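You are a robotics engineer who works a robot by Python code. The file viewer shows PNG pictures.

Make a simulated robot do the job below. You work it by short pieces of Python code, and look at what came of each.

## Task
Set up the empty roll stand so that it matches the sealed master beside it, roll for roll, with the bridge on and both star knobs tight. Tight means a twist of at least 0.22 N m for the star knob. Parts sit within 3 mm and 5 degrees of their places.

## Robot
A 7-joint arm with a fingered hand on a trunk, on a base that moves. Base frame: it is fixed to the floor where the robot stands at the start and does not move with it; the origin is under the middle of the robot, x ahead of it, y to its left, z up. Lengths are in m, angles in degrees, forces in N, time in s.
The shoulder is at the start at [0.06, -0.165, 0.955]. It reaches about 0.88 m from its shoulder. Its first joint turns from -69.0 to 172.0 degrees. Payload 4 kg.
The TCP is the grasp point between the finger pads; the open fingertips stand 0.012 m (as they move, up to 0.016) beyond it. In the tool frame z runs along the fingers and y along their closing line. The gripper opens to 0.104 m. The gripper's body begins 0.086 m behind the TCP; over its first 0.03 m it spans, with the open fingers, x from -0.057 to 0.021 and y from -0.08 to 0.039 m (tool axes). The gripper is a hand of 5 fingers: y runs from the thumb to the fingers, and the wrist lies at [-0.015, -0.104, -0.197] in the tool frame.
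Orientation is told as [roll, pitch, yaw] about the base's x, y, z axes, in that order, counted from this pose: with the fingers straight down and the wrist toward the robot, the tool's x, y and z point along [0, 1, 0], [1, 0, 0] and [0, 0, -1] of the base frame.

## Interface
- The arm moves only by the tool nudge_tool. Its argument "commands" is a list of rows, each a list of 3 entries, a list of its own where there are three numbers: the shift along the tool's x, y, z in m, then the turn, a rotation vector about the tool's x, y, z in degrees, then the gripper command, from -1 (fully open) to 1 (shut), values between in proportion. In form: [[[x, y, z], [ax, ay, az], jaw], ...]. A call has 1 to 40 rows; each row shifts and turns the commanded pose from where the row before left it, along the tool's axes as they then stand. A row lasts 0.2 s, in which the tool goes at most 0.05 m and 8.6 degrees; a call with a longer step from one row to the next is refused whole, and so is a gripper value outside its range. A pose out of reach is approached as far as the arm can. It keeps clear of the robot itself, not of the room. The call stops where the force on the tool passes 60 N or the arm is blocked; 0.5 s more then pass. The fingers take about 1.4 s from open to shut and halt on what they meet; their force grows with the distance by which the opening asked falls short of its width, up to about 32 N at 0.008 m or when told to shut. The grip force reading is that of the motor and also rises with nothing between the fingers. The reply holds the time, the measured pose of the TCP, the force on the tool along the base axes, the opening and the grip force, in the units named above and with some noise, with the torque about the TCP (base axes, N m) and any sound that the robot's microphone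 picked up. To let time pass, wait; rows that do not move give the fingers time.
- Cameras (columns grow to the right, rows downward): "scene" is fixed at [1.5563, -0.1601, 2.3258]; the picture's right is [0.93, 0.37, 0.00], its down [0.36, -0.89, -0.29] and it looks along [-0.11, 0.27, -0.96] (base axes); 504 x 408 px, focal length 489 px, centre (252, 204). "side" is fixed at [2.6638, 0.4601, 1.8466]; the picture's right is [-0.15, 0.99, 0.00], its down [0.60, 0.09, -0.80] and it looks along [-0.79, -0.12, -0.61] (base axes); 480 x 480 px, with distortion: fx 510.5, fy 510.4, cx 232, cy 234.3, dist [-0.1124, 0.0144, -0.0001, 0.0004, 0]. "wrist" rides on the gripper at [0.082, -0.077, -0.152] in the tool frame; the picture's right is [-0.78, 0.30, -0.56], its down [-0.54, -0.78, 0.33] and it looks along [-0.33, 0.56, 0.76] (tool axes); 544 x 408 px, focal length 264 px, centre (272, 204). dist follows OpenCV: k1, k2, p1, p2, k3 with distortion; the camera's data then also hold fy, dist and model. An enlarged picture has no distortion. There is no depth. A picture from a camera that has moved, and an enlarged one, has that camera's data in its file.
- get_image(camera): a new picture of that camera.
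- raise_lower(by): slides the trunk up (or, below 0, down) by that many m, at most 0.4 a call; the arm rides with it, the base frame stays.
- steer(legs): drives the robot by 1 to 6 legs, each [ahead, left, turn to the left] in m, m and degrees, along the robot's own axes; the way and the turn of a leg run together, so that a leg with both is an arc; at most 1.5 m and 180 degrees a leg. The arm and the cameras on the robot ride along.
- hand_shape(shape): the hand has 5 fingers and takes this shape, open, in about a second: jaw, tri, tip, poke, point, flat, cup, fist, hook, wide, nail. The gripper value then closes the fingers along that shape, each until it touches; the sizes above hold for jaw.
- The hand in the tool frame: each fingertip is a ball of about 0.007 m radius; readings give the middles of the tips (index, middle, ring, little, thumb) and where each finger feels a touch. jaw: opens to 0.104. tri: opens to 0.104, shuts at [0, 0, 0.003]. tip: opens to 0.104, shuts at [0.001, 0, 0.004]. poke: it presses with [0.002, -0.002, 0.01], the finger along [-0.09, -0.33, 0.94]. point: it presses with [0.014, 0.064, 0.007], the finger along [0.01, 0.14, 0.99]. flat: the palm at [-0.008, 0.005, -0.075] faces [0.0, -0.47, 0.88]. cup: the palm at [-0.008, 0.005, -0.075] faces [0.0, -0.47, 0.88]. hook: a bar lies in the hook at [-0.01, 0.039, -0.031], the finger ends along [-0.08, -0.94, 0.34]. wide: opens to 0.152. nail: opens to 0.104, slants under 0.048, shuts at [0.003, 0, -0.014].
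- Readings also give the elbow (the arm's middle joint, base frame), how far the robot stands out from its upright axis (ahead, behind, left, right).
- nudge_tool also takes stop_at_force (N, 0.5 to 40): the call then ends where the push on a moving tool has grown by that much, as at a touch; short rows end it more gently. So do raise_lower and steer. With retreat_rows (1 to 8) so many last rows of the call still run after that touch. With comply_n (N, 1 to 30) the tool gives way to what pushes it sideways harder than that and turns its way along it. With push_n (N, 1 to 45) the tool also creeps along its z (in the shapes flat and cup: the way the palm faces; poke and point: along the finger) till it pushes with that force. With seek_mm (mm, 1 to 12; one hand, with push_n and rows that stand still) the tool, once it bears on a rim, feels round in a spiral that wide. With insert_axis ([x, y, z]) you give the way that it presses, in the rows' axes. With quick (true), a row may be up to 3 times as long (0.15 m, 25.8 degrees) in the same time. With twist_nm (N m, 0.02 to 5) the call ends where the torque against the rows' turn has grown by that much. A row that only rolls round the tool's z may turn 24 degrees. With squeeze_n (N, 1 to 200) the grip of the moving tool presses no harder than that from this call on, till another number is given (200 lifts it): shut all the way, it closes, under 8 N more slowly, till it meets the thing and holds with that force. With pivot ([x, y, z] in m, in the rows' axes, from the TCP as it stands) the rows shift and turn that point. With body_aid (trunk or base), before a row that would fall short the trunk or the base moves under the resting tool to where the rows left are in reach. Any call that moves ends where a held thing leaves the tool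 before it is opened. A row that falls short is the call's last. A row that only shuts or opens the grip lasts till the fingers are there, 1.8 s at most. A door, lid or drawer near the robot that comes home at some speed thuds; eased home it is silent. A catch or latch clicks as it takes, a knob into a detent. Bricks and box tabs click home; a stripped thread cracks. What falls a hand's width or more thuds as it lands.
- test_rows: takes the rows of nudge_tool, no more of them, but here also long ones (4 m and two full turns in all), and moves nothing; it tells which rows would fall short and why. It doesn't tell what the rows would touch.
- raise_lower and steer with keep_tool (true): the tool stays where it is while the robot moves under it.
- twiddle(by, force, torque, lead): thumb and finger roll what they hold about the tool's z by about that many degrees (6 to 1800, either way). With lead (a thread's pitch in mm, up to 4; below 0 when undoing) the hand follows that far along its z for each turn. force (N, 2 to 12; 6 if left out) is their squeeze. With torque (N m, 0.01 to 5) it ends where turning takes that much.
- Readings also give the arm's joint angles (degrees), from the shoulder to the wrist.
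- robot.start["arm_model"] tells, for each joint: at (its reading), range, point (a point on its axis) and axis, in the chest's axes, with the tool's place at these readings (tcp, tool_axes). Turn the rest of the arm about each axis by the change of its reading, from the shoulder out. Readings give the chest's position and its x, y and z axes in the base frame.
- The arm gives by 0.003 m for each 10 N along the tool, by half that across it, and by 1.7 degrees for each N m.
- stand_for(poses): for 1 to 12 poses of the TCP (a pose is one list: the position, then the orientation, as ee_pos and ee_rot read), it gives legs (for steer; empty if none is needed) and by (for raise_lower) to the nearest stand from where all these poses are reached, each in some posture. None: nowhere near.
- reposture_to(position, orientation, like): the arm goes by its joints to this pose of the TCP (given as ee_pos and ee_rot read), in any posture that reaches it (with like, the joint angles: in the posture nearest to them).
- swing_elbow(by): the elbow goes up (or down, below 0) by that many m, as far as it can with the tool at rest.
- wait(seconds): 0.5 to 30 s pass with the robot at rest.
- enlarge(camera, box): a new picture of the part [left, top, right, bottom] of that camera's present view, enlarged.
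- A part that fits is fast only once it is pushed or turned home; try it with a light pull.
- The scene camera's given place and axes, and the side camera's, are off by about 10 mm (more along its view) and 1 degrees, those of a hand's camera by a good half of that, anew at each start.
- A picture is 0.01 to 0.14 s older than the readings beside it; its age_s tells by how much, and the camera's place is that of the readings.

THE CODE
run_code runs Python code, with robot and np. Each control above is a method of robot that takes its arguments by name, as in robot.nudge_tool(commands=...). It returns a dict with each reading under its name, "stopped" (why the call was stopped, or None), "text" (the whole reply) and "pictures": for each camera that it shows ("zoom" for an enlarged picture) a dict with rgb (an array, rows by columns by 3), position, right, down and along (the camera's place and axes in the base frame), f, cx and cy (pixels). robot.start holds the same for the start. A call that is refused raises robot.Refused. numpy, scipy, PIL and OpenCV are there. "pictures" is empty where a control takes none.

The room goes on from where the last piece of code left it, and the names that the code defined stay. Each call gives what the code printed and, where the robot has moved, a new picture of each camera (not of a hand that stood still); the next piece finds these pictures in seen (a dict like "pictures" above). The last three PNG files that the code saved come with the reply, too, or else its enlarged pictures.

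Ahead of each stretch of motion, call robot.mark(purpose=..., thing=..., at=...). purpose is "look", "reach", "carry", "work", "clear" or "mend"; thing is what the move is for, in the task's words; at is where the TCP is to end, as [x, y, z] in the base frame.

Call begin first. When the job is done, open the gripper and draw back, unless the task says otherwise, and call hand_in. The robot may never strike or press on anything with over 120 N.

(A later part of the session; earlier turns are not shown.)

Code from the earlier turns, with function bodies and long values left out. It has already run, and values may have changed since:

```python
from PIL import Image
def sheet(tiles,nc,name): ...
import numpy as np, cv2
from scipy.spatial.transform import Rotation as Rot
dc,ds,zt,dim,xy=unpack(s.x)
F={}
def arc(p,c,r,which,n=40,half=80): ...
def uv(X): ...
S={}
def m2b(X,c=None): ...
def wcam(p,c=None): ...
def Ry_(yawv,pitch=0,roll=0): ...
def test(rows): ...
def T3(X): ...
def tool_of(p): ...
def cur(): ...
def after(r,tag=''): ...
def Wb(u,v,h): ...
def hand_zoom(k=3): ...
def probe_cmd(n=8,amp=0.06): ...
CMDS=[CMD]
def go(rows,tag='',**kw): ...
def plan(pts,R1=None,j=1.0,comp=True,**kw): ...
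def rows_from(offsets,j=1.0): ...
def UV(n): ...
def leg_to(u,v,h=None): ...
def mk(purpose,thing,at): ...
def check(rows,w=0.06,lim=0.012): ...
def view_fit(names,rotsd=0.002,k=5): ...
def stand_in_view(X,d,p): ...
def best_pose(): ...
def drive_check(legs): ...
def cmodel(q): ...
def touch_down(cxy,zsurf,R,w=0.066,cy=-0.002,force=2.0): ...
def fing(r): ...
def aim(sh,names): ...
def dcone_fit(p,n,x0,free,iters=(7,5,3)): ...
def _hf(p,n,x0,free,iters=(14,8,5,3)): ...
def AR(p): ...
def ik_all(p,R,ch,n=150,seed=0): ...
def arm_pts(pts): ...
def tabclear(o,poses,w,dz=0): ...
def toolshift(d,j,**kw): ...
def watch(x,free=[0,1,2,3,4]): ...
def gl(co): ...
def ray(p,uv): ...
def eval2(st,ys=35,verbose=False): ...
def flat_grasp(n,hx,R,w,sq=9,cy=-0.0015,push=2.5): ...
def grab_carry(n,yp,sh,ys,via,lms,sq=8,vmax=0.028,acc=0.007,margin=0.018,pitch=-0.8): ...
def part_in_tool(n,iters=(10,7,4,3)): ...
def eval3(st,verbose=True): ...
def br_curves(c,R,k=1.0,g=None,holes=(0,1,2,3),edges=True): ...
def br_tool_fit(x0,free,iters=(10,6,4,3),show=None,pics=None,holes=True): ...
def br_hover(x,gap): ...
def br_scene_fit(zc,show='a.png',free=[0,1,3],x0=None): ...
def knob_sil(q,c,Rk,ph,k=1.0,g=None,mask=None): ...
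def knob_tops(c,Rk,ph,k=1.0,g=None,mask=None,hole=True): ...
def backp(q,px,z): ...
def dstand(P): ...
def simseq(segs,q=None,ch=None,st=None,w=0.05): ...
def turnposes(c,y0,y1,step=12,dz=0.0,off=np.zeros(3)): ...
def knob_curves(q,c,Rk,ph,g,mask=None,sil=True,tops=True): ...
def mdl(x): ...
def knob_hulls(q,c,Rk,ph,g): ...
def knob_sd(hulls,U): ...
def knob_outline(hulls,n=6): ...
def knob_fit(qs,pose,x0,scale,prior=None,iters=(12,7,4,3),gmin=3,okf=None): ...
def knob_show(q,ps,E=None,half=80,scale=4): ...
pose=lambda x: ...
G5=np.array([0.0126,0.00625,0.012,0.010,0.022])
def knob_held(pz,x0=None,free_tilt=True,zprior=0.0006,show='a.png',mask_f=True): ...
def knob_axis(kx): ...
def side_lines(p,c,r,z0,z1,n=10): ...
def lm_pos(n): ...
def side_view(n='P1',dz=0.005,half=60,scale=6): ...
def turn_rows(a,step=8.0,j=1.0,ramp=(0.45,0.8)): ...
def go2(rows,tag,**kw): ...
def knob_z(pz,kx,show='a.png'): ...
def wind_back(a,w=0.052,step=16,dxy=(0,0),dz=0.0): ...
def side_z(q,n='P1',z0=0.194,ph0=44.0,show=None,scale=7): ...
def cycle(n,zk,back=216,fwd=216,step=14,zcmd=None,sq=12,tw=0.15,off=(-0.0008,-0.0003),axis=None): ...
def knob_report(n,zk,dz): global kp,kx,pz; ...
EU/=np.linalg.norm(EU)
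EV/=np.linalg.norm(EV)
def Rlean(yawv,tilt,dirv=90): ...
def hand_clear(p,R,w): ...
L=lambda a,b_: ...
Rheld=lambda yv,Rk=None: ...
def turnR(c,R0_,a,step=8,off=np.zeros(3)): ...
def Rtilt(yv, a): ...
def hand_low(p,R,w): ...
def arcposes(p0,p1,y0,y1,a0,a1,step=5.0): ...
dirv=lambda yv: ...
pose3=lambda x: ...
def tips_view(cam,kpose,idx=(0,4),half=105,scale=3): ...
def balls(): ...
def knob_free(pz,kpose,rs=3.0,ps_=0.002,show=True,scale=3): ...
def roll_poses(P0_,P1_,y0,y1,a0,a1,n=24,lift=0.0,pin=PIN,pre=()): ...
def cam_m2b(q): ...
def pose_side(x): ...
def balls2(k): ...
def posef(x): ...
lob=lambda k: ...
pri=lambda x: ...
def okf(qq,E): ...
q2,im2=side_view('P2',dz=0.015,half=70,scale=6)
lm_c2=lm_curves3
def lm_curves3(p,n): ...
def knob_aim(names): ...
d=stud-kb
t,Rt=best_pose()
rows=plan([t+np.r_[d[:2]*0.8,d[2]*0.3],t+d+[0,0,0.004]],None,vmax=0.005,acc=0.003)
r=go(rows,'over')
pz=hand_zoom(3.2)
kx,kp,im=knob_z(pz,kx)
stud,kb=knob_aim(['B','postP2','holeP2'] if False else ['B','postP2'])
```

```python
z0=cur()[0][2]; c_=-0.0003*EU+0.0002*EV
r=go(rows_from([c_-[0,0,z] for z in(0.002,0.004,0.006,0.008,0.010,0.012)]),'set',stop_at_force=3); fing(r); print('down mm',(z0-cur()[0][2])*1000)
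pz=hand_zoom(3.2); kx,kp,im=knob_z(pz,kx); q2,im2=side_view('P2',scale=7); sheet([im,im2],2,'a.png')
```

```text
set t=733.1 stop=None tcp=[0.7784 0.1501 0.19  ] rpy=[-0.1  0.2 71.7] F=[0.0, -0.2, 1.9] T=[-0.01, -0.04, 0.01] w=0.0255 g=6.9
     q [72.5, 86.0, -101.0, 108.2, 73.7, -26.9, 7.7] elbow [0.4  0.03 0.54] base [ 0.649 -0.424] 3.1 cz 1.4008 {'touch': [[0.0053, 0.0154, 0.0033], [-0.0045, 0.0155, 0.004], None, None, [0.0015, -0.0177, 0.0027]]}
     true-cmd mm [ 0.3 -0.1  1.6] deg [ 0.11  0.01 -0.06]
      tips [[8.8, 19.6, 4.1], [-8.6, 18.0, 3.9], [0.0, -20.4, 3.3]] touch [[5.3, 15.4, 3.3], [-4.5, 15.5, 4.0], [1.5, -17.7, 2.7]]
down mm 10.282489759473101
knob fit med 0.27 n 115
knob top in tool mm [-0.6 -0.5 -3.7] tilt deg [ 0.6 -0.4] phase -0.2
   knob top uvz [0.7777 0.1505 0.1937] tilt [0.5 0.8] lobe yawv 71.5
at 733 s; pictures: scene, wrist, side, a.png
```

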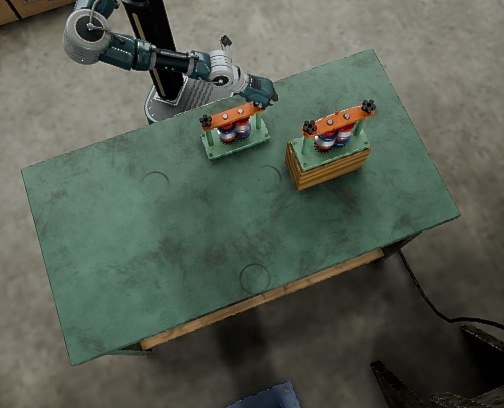

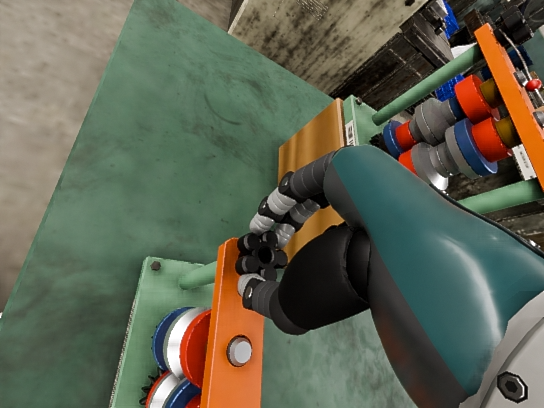

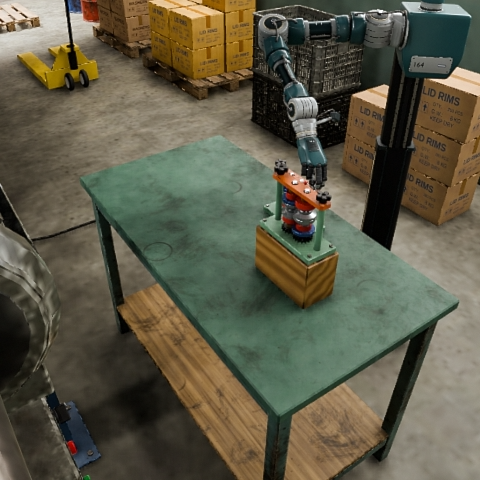

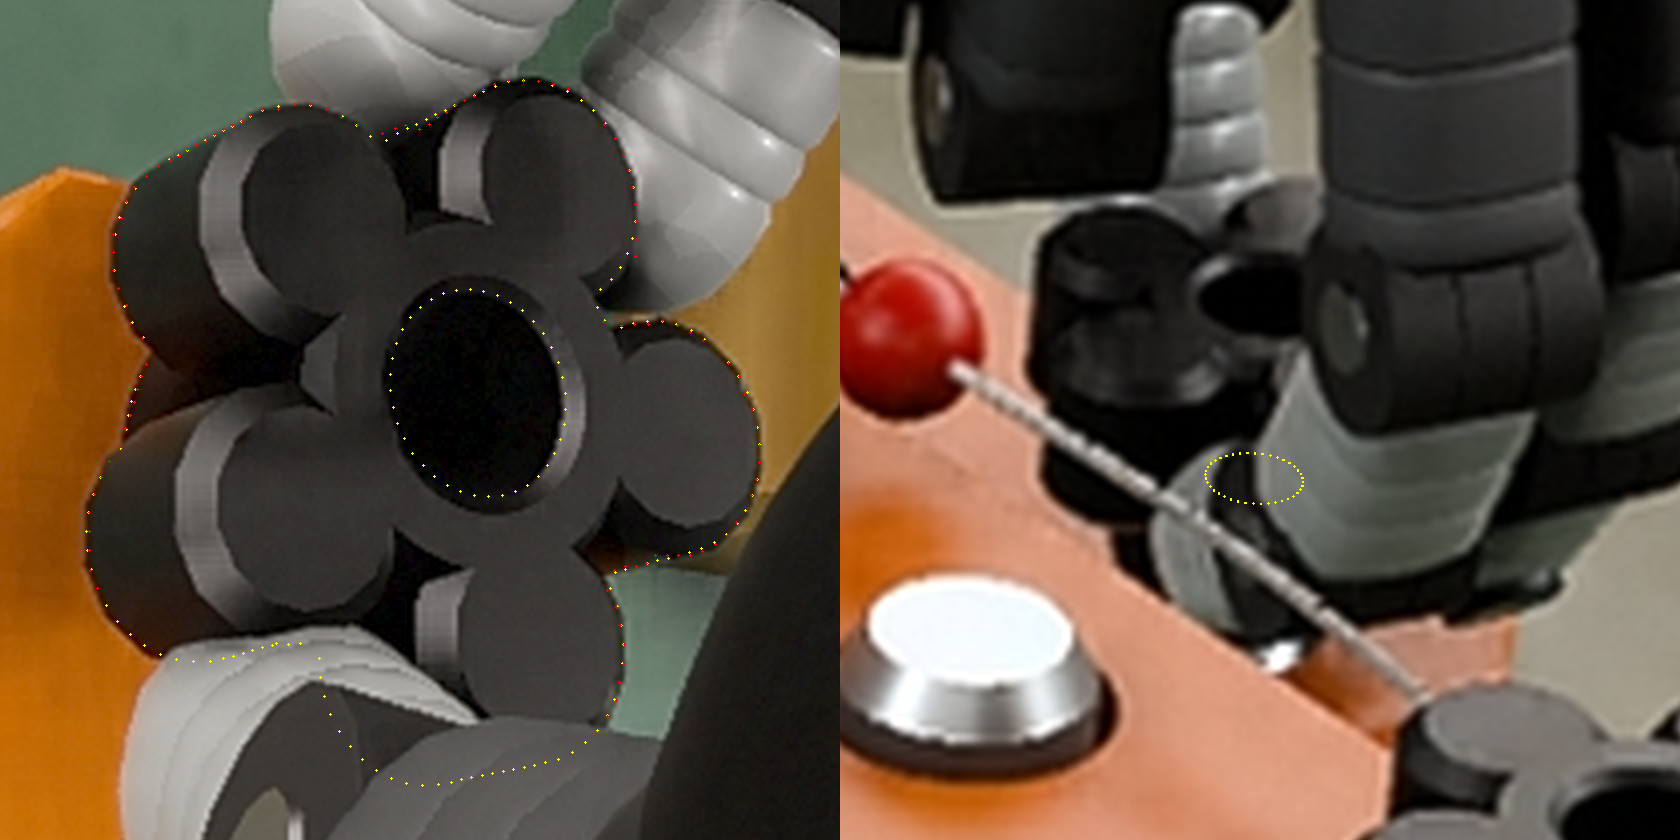

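```python
mk('work','star knob',m2b(F['P2'])+[0,0,0.007]); PV=[0.0,-0.0008,0.0]; AXK=Wb(0.7768,0.1497,0)
rows=turn_rows(114,7.0); ok,res=check(rows,0.026)
if ok:
    r=go2(rows,'turn',push_n=3,pivot=PV,twist_nm=0.15)
    zk=knob_report('P2',0.1943,0.0005)
```

```text
sim [  67.   61.  -90.  105.   50. -103.  140.] [0.53 0.08 0.48] {'armM': 0.2, 'armS': 0.174, 'handM': 0.097, 'handS': 0.004, 'err': 0.0, 'tab': 0.345, 'dq': 15.022}
18 rows: every row is in reach
turn t=737.1 stop=None tcp=[0.7761 0.1502 0.1872] rpy=[ -0.5  -0.4 -42.3] F=[0.9, -1.9, 1.8] T=[-0.02, -0.02, 0.02] w=0.025 g=10.0
     q [62.8, 61.5, -84.8, 106.1, 48.0, -104.8, 139.0] elbow [0.53 0.07 0.47] base [ 0.649 -0.424] 3.0 cz 1.4006 {'touch': [[0.0059, 0.0154, 0.0039], [-0.005, 0.0146, 0.0027], None, None, [0.0008, -0.016, 0.003]]}
      tips [[8.1, 19.5, 3.8], [-8.9, 18.2, 3.3], [1.2, -19.4, 2.8]] touch [[5.9, 15.4, 3.9], [-5.0, 14.6, 2.7], [0.8, -16.0, 3.0]]
cmd-true mm [-0.4  1.1 -0.1] deg [ 0.2  -0.23 -0.08] rms 0.91 8
knob fit med 0.32 n 111
knob top in tool mm [-0.5  0.5 -3.6] tilt deg [1.  0.4] phase -0.5
   knob top uvz [0.7754 0.1502 0.1908] tilt [ 0.1 -0.6] lobe yawv 29.1
   side: top z 0.19407 lateral -0.1 phase 29.2
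at 737 s; pictures: scene, wrist, side, a.png
```

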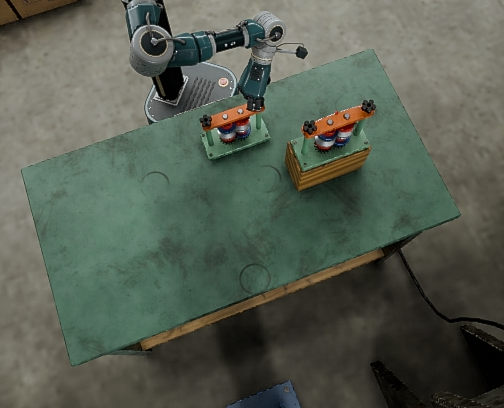

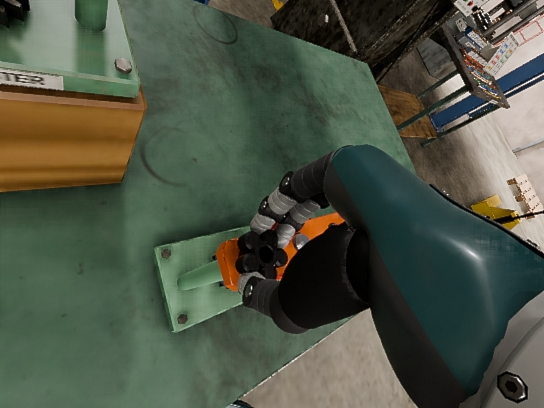

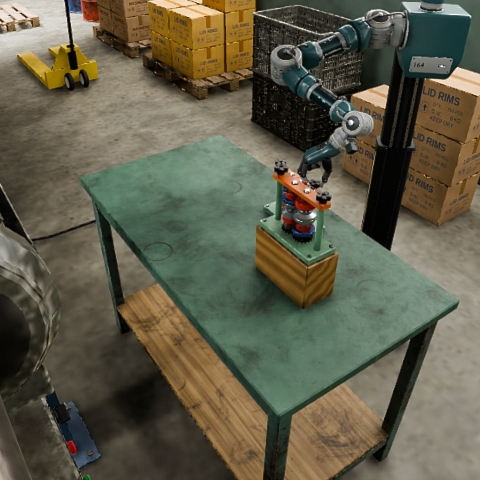

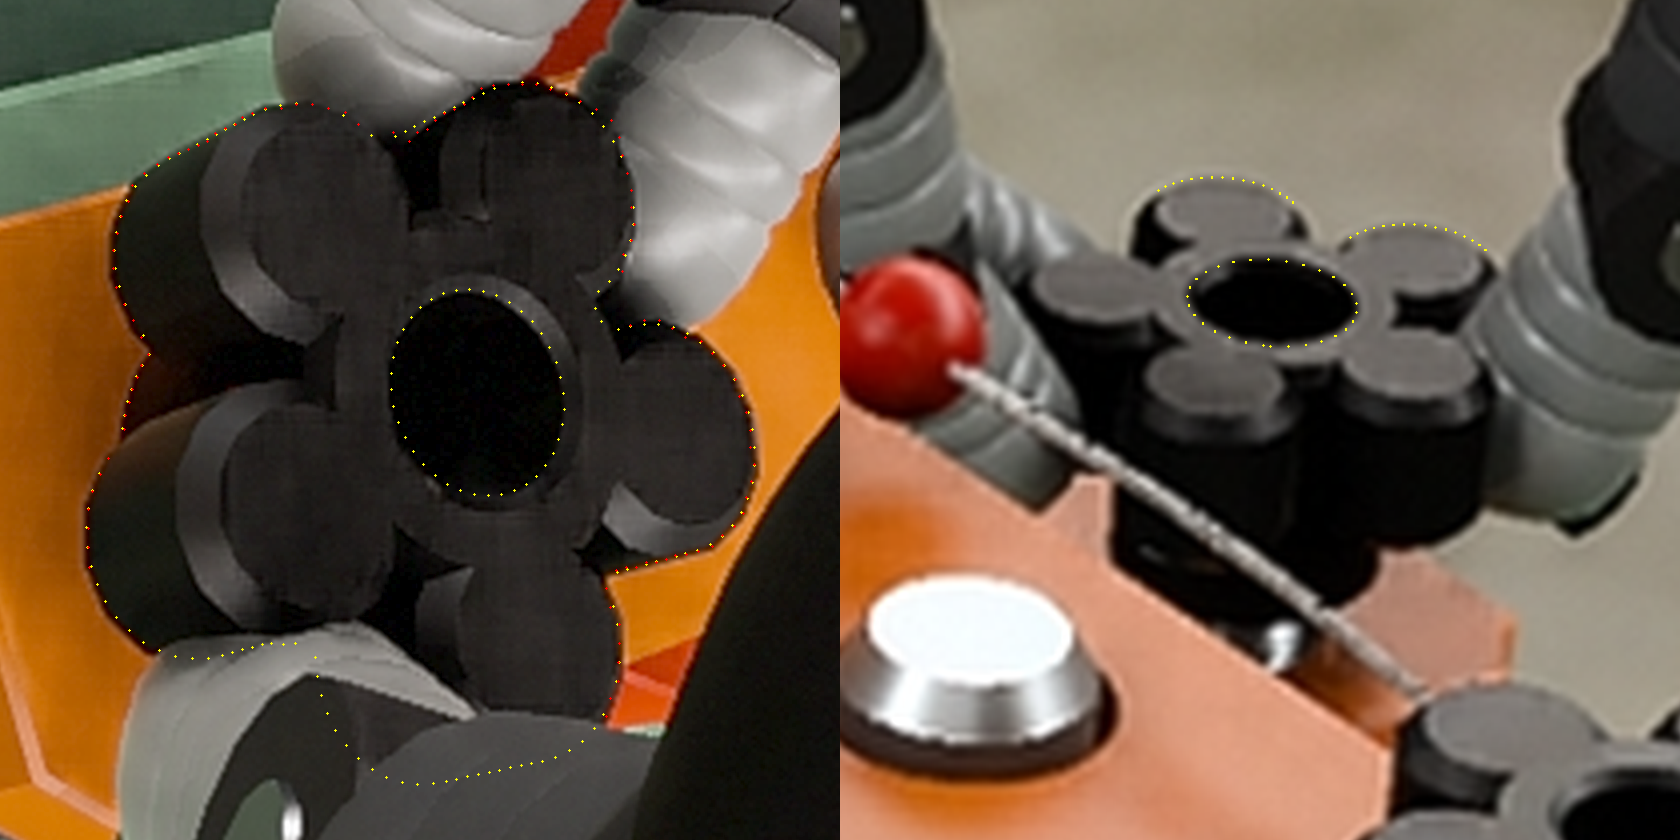

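```python
def cycle(zk,back=216,fwd=216,step=12,bstep=13,sq=12,tw=0.15,off=(-0.0003,0.0003),deep=0.004):
    c,Rc=CMDS[0]; dxy=(AXK-(c+Rc@PV))[:2]+np.array(off); dz=(zk-deep)-T3(c)[0,2]; print('shift mm',(dxy*1000).round(1),round(dz*1000,1))
    rows=wind_back(back,w=0.05,step=bstep,dxy=dxy,dz=dz)
    ok,res=check(rows,0.05)
    if not(ok and res['handM']>0.022): print('NOT RUN'); return None
    r=go2(rows,'back',pivot=PV)
    if r['stopped']: return r
    rows=[[[0,0,0],[0,0,0],1.0]]+turn_rows(fwd,step,ramp=(0.3,0.7))
    if not test(rows): print('NOT RUN'); return None
    return go2(rows,'turn',push_n=2,pivot=PV,twist_nm=tw,squeeze_n=sq)
r=cycle(zk,back=215,fwd=216)
kx[2]=-0.002; zk=knob_report('P2',zk,0.0009)
```

```text
shift mm [ 0.3 -0.9] 2.9
sim [  71.   63.  -91.   70.  121.  -88. -120.] [0.53 0.08 0.5 ] {'armM': 0.041, 'armS': 0.175, 'handM': 0.033, 'handS': 0.009, 'err': 0.0, 'tab': 0.345, 'dq': 33.926}
20 rows: every row is in reach
back t=742.8 stop=None tcp=[0.7785 0.1501 0.1891] rpy=[  0.4  -0.1 172.8] F=[0.0, 0.3, -0.2] T=[-0.03, 0.0, -0.01] w=0.0497 g=0.1
     q [71.2, 62.7, -90.5, 71.6, 120.6, -87.9, -119.0] elbow [0.53 0.08 0.5 ] base [ 0.649 -0.424] 3.0 cz 1.3993 
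      tips [[7.8, 32.0, 3.4], [-8.8, 32.8, 3.9], [-0.2, -32.7, 2.9]] touch [None, None, None]
cmd-true mm [-2.2 -0.4  1. ] deg [-0.18 -0.14 -0.07] rms 0.86 8
21 rows: every row is in reach
turn t=748.8 stop=None tcp=[0.7747 0.1485 0.1877] rpy=[  0.3  -0.4 -43.3] F=[-5.8, 1.0, 2.3] T=[-0.02, 0.0, 0.05] w=0.0218 g=12.1
     q [55.4, 61.0, -75.3, 106.0, 44.6, -107.4, 137.2] elbow [0.52 0.07 0.46] base [ 0.649 -0.424] 3.1 cz 1.3983 {'touch': [[0.0063, 0.0154, 0.0035], [-0.0052, 0.0124, 0.0024], None, None, [-0.0001, -0.0162, 0.0028]]}
      tips [[9.0, 18.7, 4.4], [-10.3, 15.1, 2.8], [-0.7, -19.6, 3.3]] touch [[6.3, 15.4, 3.5], [-5.2, 12.4, 2.4], [-0.1, -16.2, 2.8]]
cmd-true mm [ 2.6  0.  -1. ] deg [ 0.12  0.69 -0.08] rms 0.8 8
knob fit med 0.33 n 110
knob top in tool mm [-0.5  0.4 -3. ] tilt deg [ 0.4 -0.3] phase 3.6
   knob top uvz [0.774  0.1484 0.1908] tilt [ 0. -0.] lobe yawv 32.3
   side: top z 0.19322 lateral -0.2 phase 32.2
at 749 s; pictures: scene, wrist, side, a.png
```

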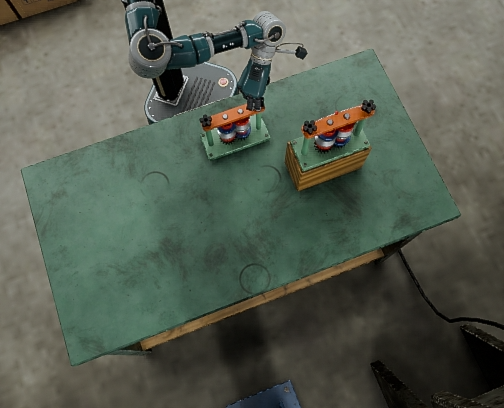

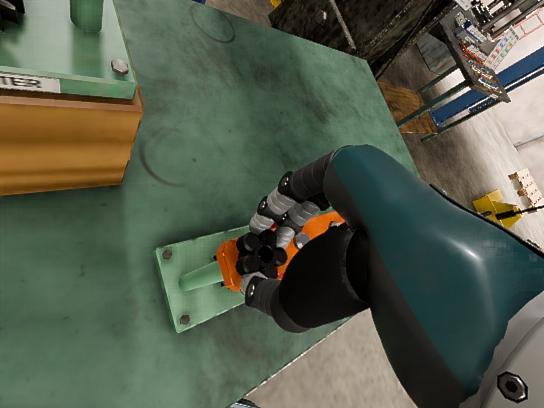

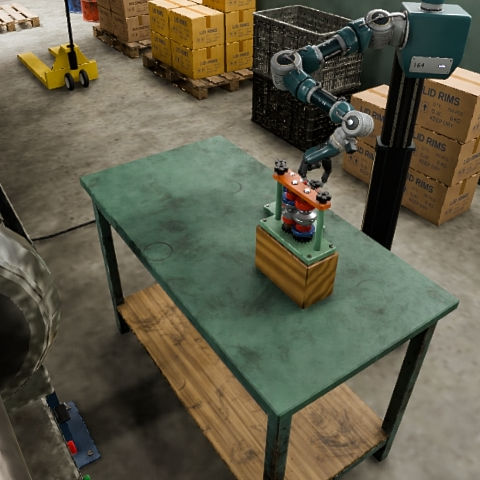

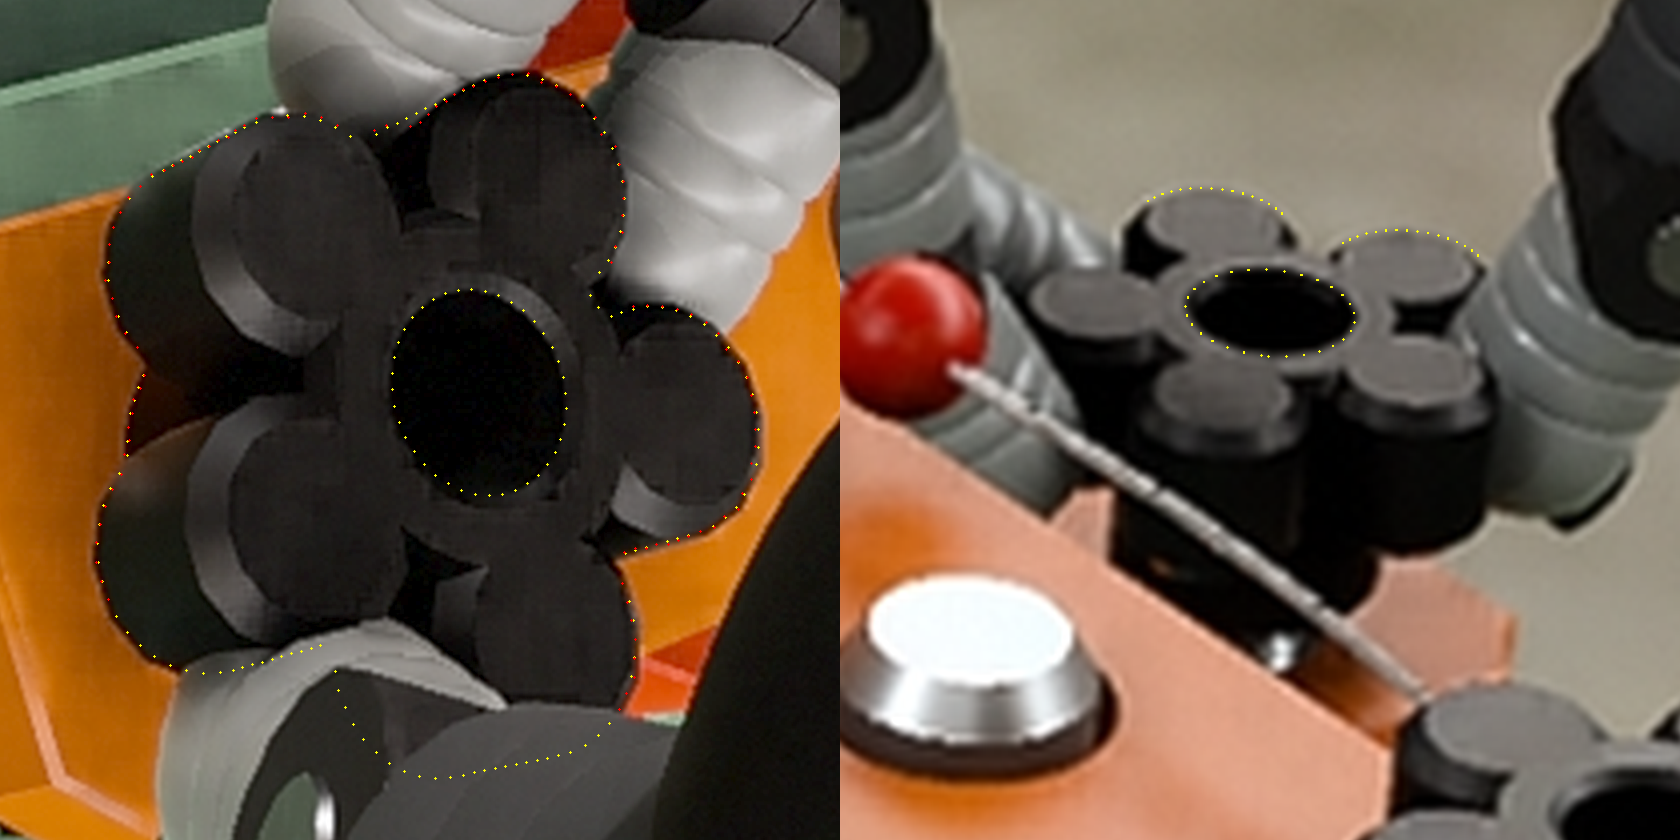

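```python
for i in range(4):
    lob=(np.degrees(np.arctan2(*(kp[1]@[np.cos(kp[2]),np.sin(kp[2]),0])[1::-1]))+47.8)%72
    yaw=Rot.from_matrix(CMDS[0][1]@Ry_(0).T).as_euler('xyz',degrees=True)[2]; tgt_y=min(176,lob+144-3); print('lobe',round(lob,1),'yaw',round(yaw,1),'to',round(tgt_y,1))
    r=cycle(zk,back=tgt_y-yaw,fwd=219,off=(-0.0009,0.0003))
    if r is None: break
    zp=zk; zk=knob_report('P2',zk,0.0009)
    if r['stopped'] or not(0.0005<zp-zk<0.0013): break
```

```text
lobe 32.3 yaw -43.4 to 173.3
shift mm [-1.1 -0. ] 2.5
sim [  66.   62.  -82.   70.  117.  -91. -119.] [0.53 0.08 0.48] {'armM': 0.04, 'armS': 0.174, 'handM': 0.032, 'handS': 0.008, 'err': 0.0, 'tab': 0.344, 'dq': 30.316}
21 rows: every row is in reach
back t=754.5 stop=None tcp=[0.7795 0.1485 0.1894] rpy=[  0.3  -0.1 173.5] F=[0.6, 0.1, -0.2] T=[-0.02, 0.0, 0.0] w=0.0502 g=0.1
     q [65.1, 62.4, -80.9, 71.5, 116.3, -90.9, -118.3] elbow [0.53 0.07 0.48] base [ 0.649 -0.424] 3.1 cz 1.3985 
      tips [[9.9, 32.6, 4.5], [-8.6, 31.5, 4.1], [-0.8, -33.1, 2.8]] touch [None, None, None]
cmd-true mm [-2.4 -1.6 -0.3] deg [-0.05  0.03 -0.26] rms 0.94 8
22 rows: every row is in reach
turn t=760.9 stop=None tcp=[0.7771 0.1488 0.1871] rpy=[ -0.2  -0.1 -45.5] F=[-4.5, 0.6, 1.8] T=[-0.02, -0.01, 0.04] w=0.0243 g=12.1
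     q [48.3, 59.1, -65.7, 105.1, 42.0, -111.2, 135.5] elbow [0.52 0.06 0.43] base [ 0.649 -0.424] 3.1 cz 1.3987 {'touch': [[0.0047, 0.0169, 0.0032], [-0.0073, 0.0128, 0.0033], None, None, [0.0017, -0.0157, 0.0021]]}
      tips [[9.6, 20.9, 4.6], [-9.7, 14.7, 3.8], [0.3, -19.0, 2.4]] touch [[4.7, 16.9, 3.2], [-7.3, 12.8, 3.3], [1.7, -15.7, 2.1]]
cmd-true mm [ 0.2 -1.1 -0.1] deg [-0.17  0.21 -0.2 ] rms 0.89 8
knob fit med 0.3 n 115
knob top in tool mm [ 0.5  1.1 -3.1] tilt deg [0.4 0.2] phase -0.6
   knob top uvz [0.7767 0.1499 0.1903] tilt [-0.  -0.3] lobe yawv 25.9
   side: top z 0.19221 lateral -0.1 phase 25.8
lobe 25.9 yaw -45.7 to 166.9
shift mm [-0.7 -0.4] 1.2
sim [  66.   64.  -84.   71.  120.  -87. -115.] [0.52 0.08 0.49] {'armM': 0.047, 'armS': 0.174, 'handM': 0.039, 'handS': 0.009, 'err': 0.0, 'tab': 0.344, 'dq': 32.146}
20 rows: every row is in reach
back t=766.4 stop=None tcp=[0.7768 0.1492 0.1877] rpy=[  0.3  -0.  166.9] F=[-0.1, -1.2, 0.3] T=[-0.02, -0.03, 0.01] w=0.0503 g=0.0
     q [58.4, 63.5, -71.8, 72.7, 114.6, -89.5, -112.6] elbow [0.51 0.07 0.47] base [ 0.649 -0.424] 3.1 cz 1.3993 
      tips [[8.1, 32.3, 4.3], [-8.8, 32.6, 4.0], [0.1, -33.1, 3.0]] touch [None, None, None]
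cmd-true mm [-1.   0.1  0.3] deg [-0.01  0.09 -0.06] rms 0.91 8
22 rows: every row is in reach
turn t=772.9 stop=None tcp=[0.7764 0.1494 0.1876] rpy=[ -0.   -0.4 -52.4] F=[-3.3, 1.6, 2.2] T=[0.04, 0.0, 0.07] w=0.0211 g=12.4
     q [42.6, 55.6, -56.6, 102.3, 39.5, -116.7, 137.0] elbow [0.53 0.05 0.41] base [ 0.649 -0.424] 3.1 cz 1.4002 {'touch': [[0.0058, 0.0168, 0.004], [-0.0043, 0.0132, 0.0043], None, None, [0.0007, -0.0161, 0.003]]}
      tips [[9.3, 18.3, 3.9], [-9.7, 15.1, 3.7], [-1.1, -20.6, 2.8]] touch [[5.8, 16.8, 4.0], [-4.3, 13.2, 4.3], [0.7, -16.1, 3.0]]
cmd-true mm [-0.1 -1.4 -2. ] deg [0.19 0.24 0.17] rms 0.78 8
knob fit med 0.29 n 113
knob top in tool mm [-0.  -0.6 -2.7] tilt deg [1.4 0.2] phase 1.0
   knob top uvz [0.7769 0.149  0.1903] tilt [-0.3 -1. ] lobe yawv 20.6
   side: top z 0.19132 lateral -0.1 phase 20.9
lobe 20.6 yaw -52.2 to 161.6
shift mm [-0.4  1. ] 1.7
sim [  70.   65.  -91.   72.  124.  -82. -113.] [0.51 0.08 0.5 ] {'armM': 0.054, 'armS': 0.172, 'handM': 0.046, 'handS': 0.007, 'err': 0.0, 'tab': 0.343, 'dq': 33.951}
20 rows: every row is in reach
back t=778.5 stop=None tcp=[0.7777 0.1491 0.1883] rpy=[  0.6   0.1 161.8] F=[-0.9, -0.7, 0.3] T=[0.02, 0.02, -0.01] w=0.05 g=0.1
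     q [52.9, 63.9, -64.2, 73.8, 112.7, -88.8, -107.8] elbow [0.5  0.06 0.46] base [ 0.649 -0.424] 3.1 cz 1.401 
      tips [[9.4, 32.2, 4.4], [-8.1, 32.9, 4.6], [0.1, -33.0, 2.3]] touch [None, None, None]
cmd-true mm [-1.6 -0.3 -0.7] deg [-0.03 -0.2  -0.16] rms 0.95 8
22 rows: every row is in reach
turn t=784.9 stop=None tcp=[0.7764 0.1505 0.1861] rpy=[ -0.2  -0.5 -57.6] F=[-1.9, -1.2, 1.6] T=[0.0, -0.02, 0.03] w=0.0217 g=11.9
     q [47.0, 55.5, -61.7, 100.0, 44.5, -117.0, 143.3] elbow [0.54 0.06 0.42] base [ 0.649 -0.424] 3.0 cz 1.4 {'touch': [[0.0058, 0.0148, 0.0042], [-0.0052, 0.0118, 0.0044], None, None, [0.0006, -0.0163, 0.003]]}
      tips [[8.8, 19.4, 3.9], [-9.4, 15.1, 3.5], [-0.6, -20.6, 3.3]] touch [[5.8, 14.8, 4.2], [-5.2, 11.8, 4.4], [0.6, -16.3, 3.0]]
cmd-true mm [-1.2 -0.3 -0.8] deg [ 0.1  -0.1   0.25] rms 0.82 8
knob fit med 0.4 n 112
knob top in tool mm [-0.3 -0.3 -2.6] tilt deg [ 1.2 -0.2] phase 3.6
   knob top uvz [0.7766 0.1501 0.1887] tilt [ 0.2 -0.8] lobe yawv 17.9
   side: top z 0.19038 lateral -0.1 phase 17.3
lobe 17.9 yaw -57.4 to 158.9
shift mm [-0.1  0.6] 1.0
sim [  74.   66.  -97.   73.  127.  -78. -112.] [0.51 0.08 0.51] {'armM': 0.058, 'armS': 0.172, 'handM': 0.05, 'handS': 0.007, 'err': 0.0, 'tab': 0.343, 'dq': 34.834}
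20 rows: every row is in reach
back t=790.5 stop=None tcp=[0.7773 0.149  0.1874] rpy=[  0.1   0.2 159. ] F=[0.6, 0.5, 0.6] T=[0.01, 0.03, -0.01] w=0.0497 g=0.1
     q [55.9, 65.8, -69.8, 75.2, 115.8, -84.6, -106.6] elbow [0.5  0.06 0.47] base [ 0.649 -0.424] 3.1 cz 1.4003 
      tips [[8.6, 32.5, 4.9], [-7.7, 33.0, 4.1], [0.2, -32.8, 3.3]] touch [None, None, None]
cmd-true mm [-1.2  0.  -1. ] deg [-0.03  0.32 -0.15] rms 0.91 8
22 rows: every row is in reach
turn t=796.7 stop=None tcp=[0.7764 0.1495 0.1851] rpy=[ -0.   -0.7 -60.2] F=[-3.8, 1.6, 2.6] T=[0.04, 0.0, 0.03] w=0.0219 g=12.4
     q [49.3, 55.5, -64.5, 98.9, 47.0, -116.7, 146.5] elbow [0.54 0.06 0.43] base [ 0.649 -0.424] 3.1 cz 1.4006 {'touch': [[0.0064, 0.0144, 0.0038], [-0.0049, 0.0142, 0.0038], None, None, [0.0021, -0.0152, 0.0031]]}
      tips [[8.6, 19.0, 3.8], [-9.0, 16.2, 3.6], [0.4, -20.6, 2.9]] touch [[6.4, 14.4, 3.8], [-4.9, 14.2, 3.8], [2.1, -15.2, 3.1]]
cmd-true mm [-0.9 -1.  -0.9] deg [ 0.56  0.08 -0.08] rms 0.81 8
knob fit med 0.29 n 111
knob top in tool mm [-0.  -0.1 -2.6] tilt deg [ 1.4 -0.1] phase 3.8
   knob top uvz [0.7764 0.1494 0.1877] tilt [-0.1 -0.7] lobe yawv 15.6
   side: top z 0.1894 lateral -0.0 phase 16.0
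at 797 s; pictures: scene, wrist, side, a.png
```

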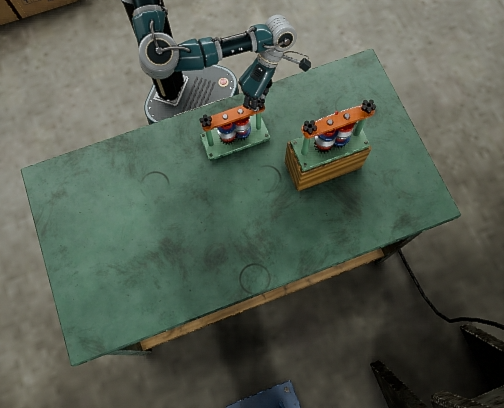

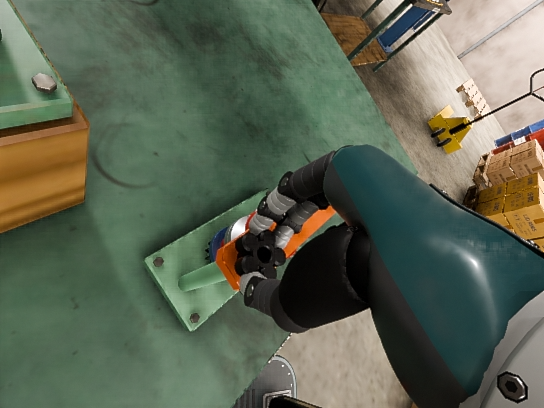

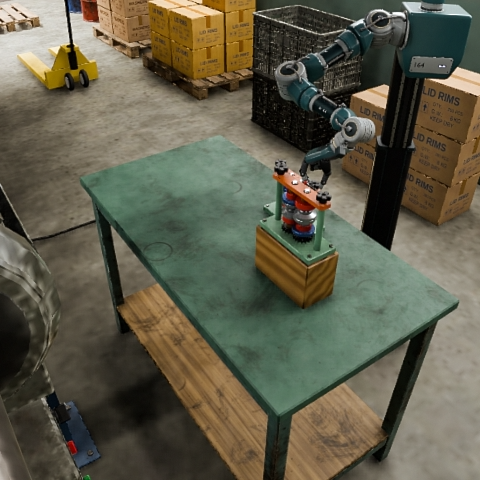

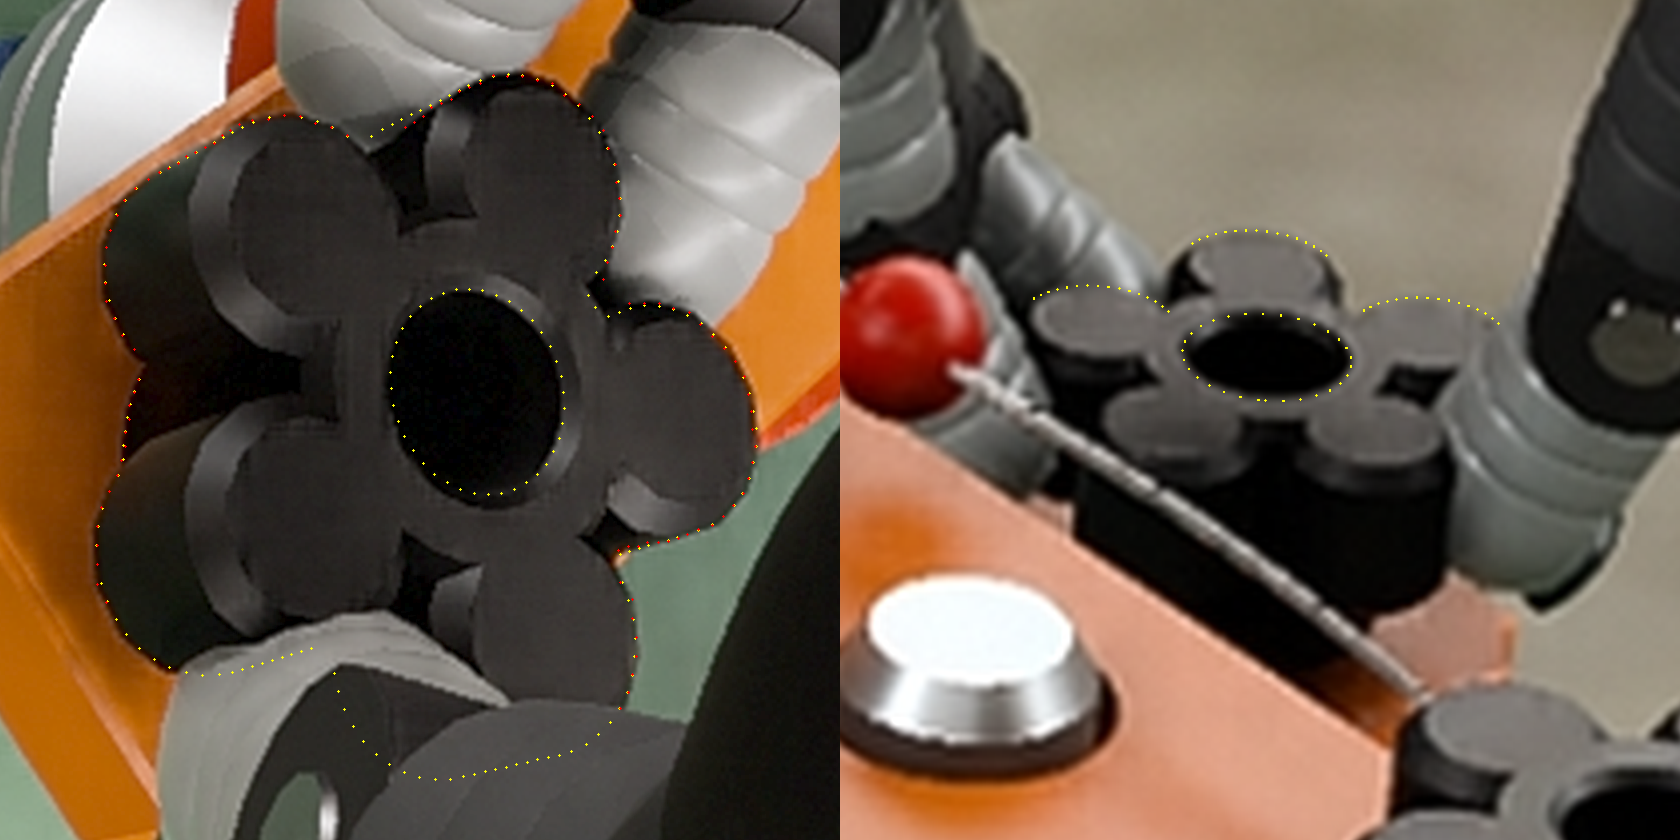

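```python
r=cycle(zk,back=216,fwd=216,step=8,off=(-0.0009,0.0003),sq=20,deep=0.0035)
zk=knob_report('P2',zk,0.0008)
```

```text
shift mm [0.2 0.6] 1.8
sim [  75.   67.  -99.   74.  128.  -76. -110.] [0.51 0.08 0.51] {'armM': 0.063, 'armS': 0.171, 'handM': 0.055, 'handS': 0.006, 'err': 0.0, 'tab': 0.342, 'dq': 34.166}
20 rows: every row is in reach
back t=802.2 stop=None tcp=[0.7764 0.1478 0.1862] rpy=[  0.4   0.  155.8] F=[0.2, 0.2, -0.1] T=[0.0, -0.05, 0.01] w=0.0506 g=0.0
     q [58.5, 66.8, -74.4, 75.7, 118.4, -81.6, -104.9] elbow [0.49 0.06 0.48] base [ 0.649 -0.424] 3.1 cz 1.3994 
      tips [[8.6, 31.3, 4.3], [-8.5, 32.1, 4.1], [0.3, -33.1, 2.5]] touch [None, None, None]
cmd-true mm [ 0.5  0.3 -0.1] deg [-0.12 -0.07 -0.04] rms 0.9 8
30 rows: every row is in reach
turn t=810.2 stop=None tcp=[0.775  0.1476 0.1841] rpy=[ -0.2  -0.4 -60.2] F=[1.3, -0.7, 2.3] T=[-0.03, -0.03, -0.05] w=0.0193 g=20.0
     q [48.4, 55.4, -63.4, 99.2, 46.7, -116.8, 146.2] elbow [0.54 0.06 0.42] base [ 0.649 -0.424] 3.1 cz 1.3995 {'touch': [[0.0066, 0.0156, 0.0035], [-0.0067, 0.0126, 0.0036], None, None, [-0.0006, -0.0154, 0.0034]]}
      tips [[10.8, 17.2, 4.0], [-10.5, 14.4, 3.0], [-0.1, -18.7, 2.7]] touch [[6.6, 15.6, 3.5], [-6.7, 12.6, 3.6], [-0.6, -15.4, 3.4]]
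cmd-true mm [ 1.  -0.6 -0.8] deg [ 0.08 -0.02  0.08] rms 0.95 8
knob fit med 0.3 n 110
knob top in tool mm [ 0.3  0.4 -2.8] tilt deg [1.4 0. ] phase 0.7
   knob top uvz [0.7748 0.1481 0.1869] tilt [-0.1 -1. ] lobe yawv 12.5
   side: top z 0.18848 lateral 0.0 phase 13.4
at 810 s; pictures: scene, wrist, side, a.png
```

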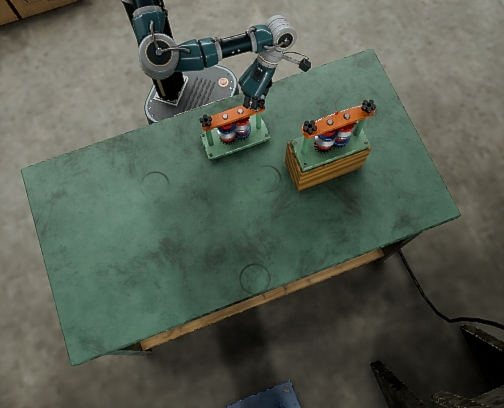

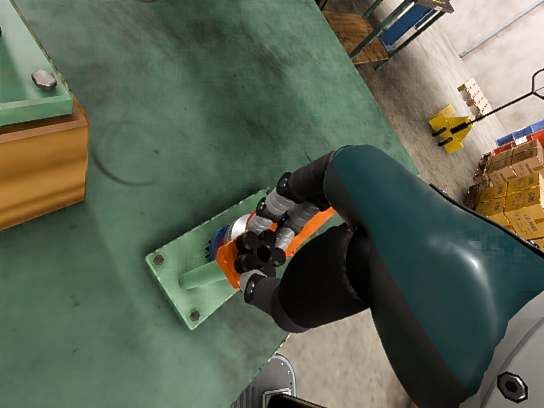

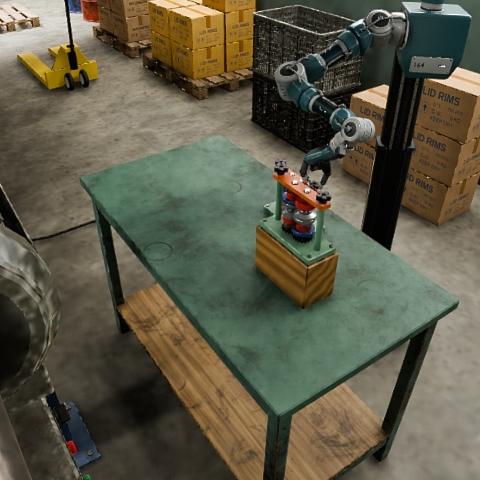

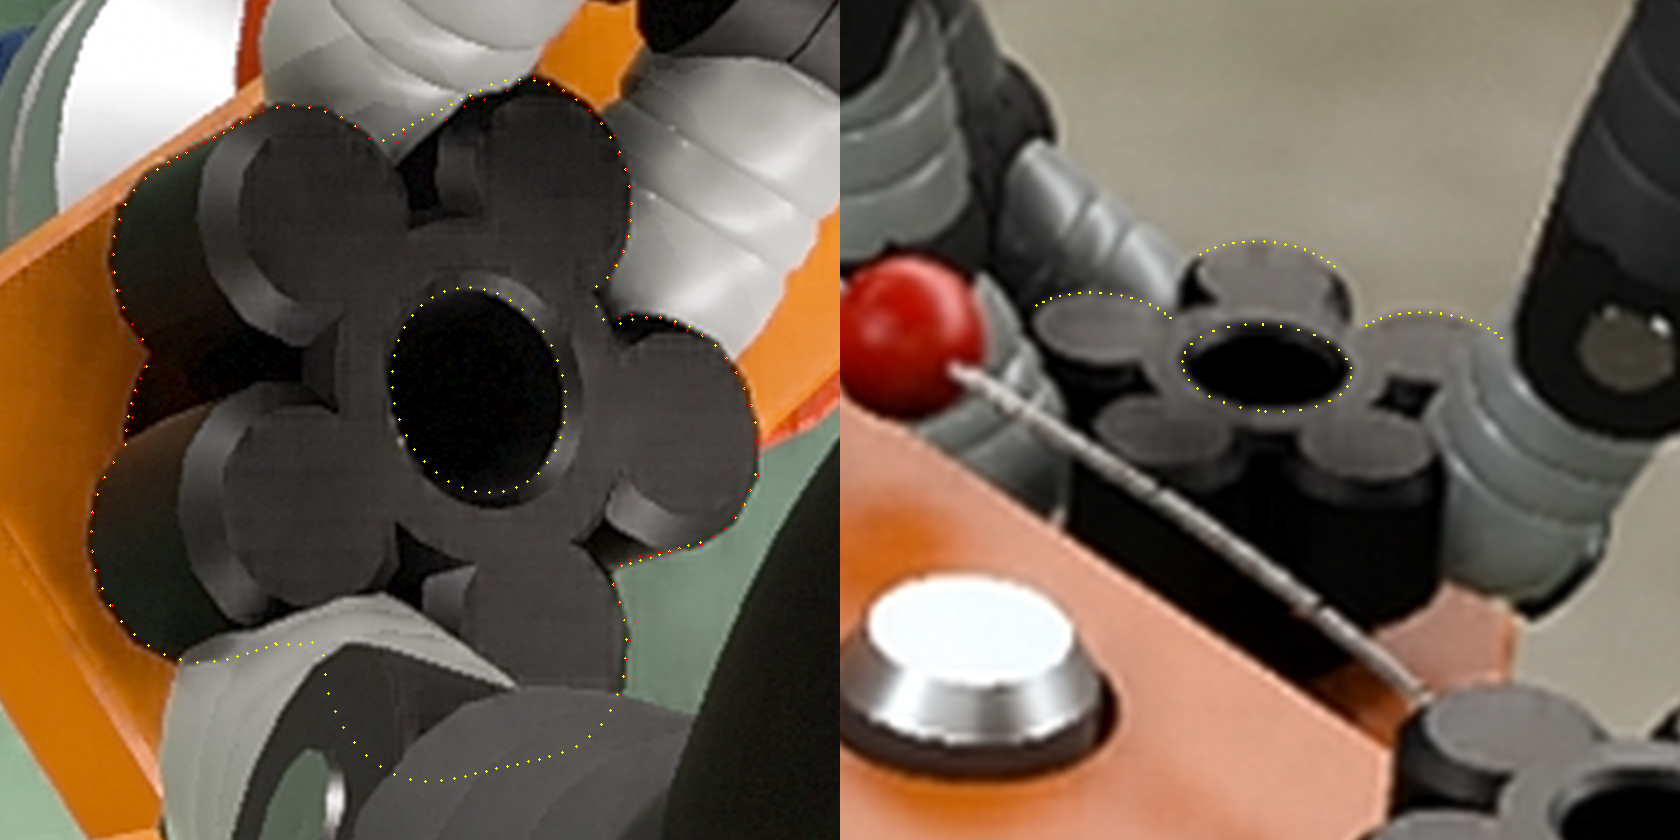

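```python
r=cycle(zk,back=143,fwd=140,step=6,off=(-0.0006,0.0003),sq=22,deep=0.003)
zk=knob_report('P2',zk,0.0002)
```

```text
shift mm [ 1.  -0.3] 2.1
sim [  75.   85. -104.  103.   97.  -27.  -23.] [0.41 0.04 0.54] {'armM': 0.183, 'armS': 0.17, 'handM': 0.091, 'handS': 0.005, 'err': 0.0, 'tab': 0.341, 'dq': 28.476}
15 rows: every row is in reach
back t=814.8 stop=None tcp=[0.7772 0.1506 0.1859] rpy=[-0.1  0.2 82.8] F=[-1.0, 1.0, 0.7] T=[0.01, -0.01, -0.01] w=0.051 g=0.0
     q [48.9, 84.7, -75.6, 103.8, 92.7, -29.5, -20.9] elbow [0.4  0.03 0.53] base [ 0.649 -0.424] 3.1 cz 1.4021 
      tips [[8.7, 32.0, 4.1], [-9.0, 33.5, 4.1], [0.1, -32.8, 2.8]] touch [None, None, None]
cmd-true mm [-0.7  1.1 -0.2] deg [-0.11  0.25 -0.05] rms 0.93 8
27 rows: every row is in reach
turn t=819.6 stop=stopped in row 12: the torque grew by the amount asked; the commanded pose is now the measured one tcp=[0.7771 0.15   0.1849] rpy=[-0.1  0.1 27.8] F=[-1.3, -3.0, 0.5] T=[0.0, -0.04, 0.12] w=0.02 g=22.5
     q [43.2, 80.6, -71.3, 117.6, 30.5, -57.2, 80.6] elbow [0.42 0.04 0.51] base [ 0.649 -0.424] 3.0 cz 1.4015 {'touch': [[0.0066, 0.0136, 0.0047], [-0.0051, 0.0126, 0.0036], None, None, [0.0004, -0.0155, 0.0017]], 'stopped in row 12': 'the torque grew by the amount asked; the commanded pose is now the measured one'}
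      tips [[10.7, 16.6, 4.4], [-9.3, 14.6, 3.5], [-2.0, -20.2, 1.6]] touch [[6.6, 13.6, 4.7], [-5.1, 12.6, 3.6], [0.4, -15.5, 1.7]]
cmd-true mm [ 0.1  0.1 -0.1] deg [-0.16 -0.08 -0.01] rms 0.86 8
knob fit med 0.35 n 104
knob top in tool mm [-0.5 -0.3 -1.5] tilt deg [ 0.3 -0.7] phase 8.0
   knob top uvz [0.7765 0.15   0.1864] tilt [0.7 0.6] lobe yawv 35.8
   side: top z 0.1879 lateral -0.2 phase 38.6
at 820 s; pictures: scene, wrist, side, a.png
```

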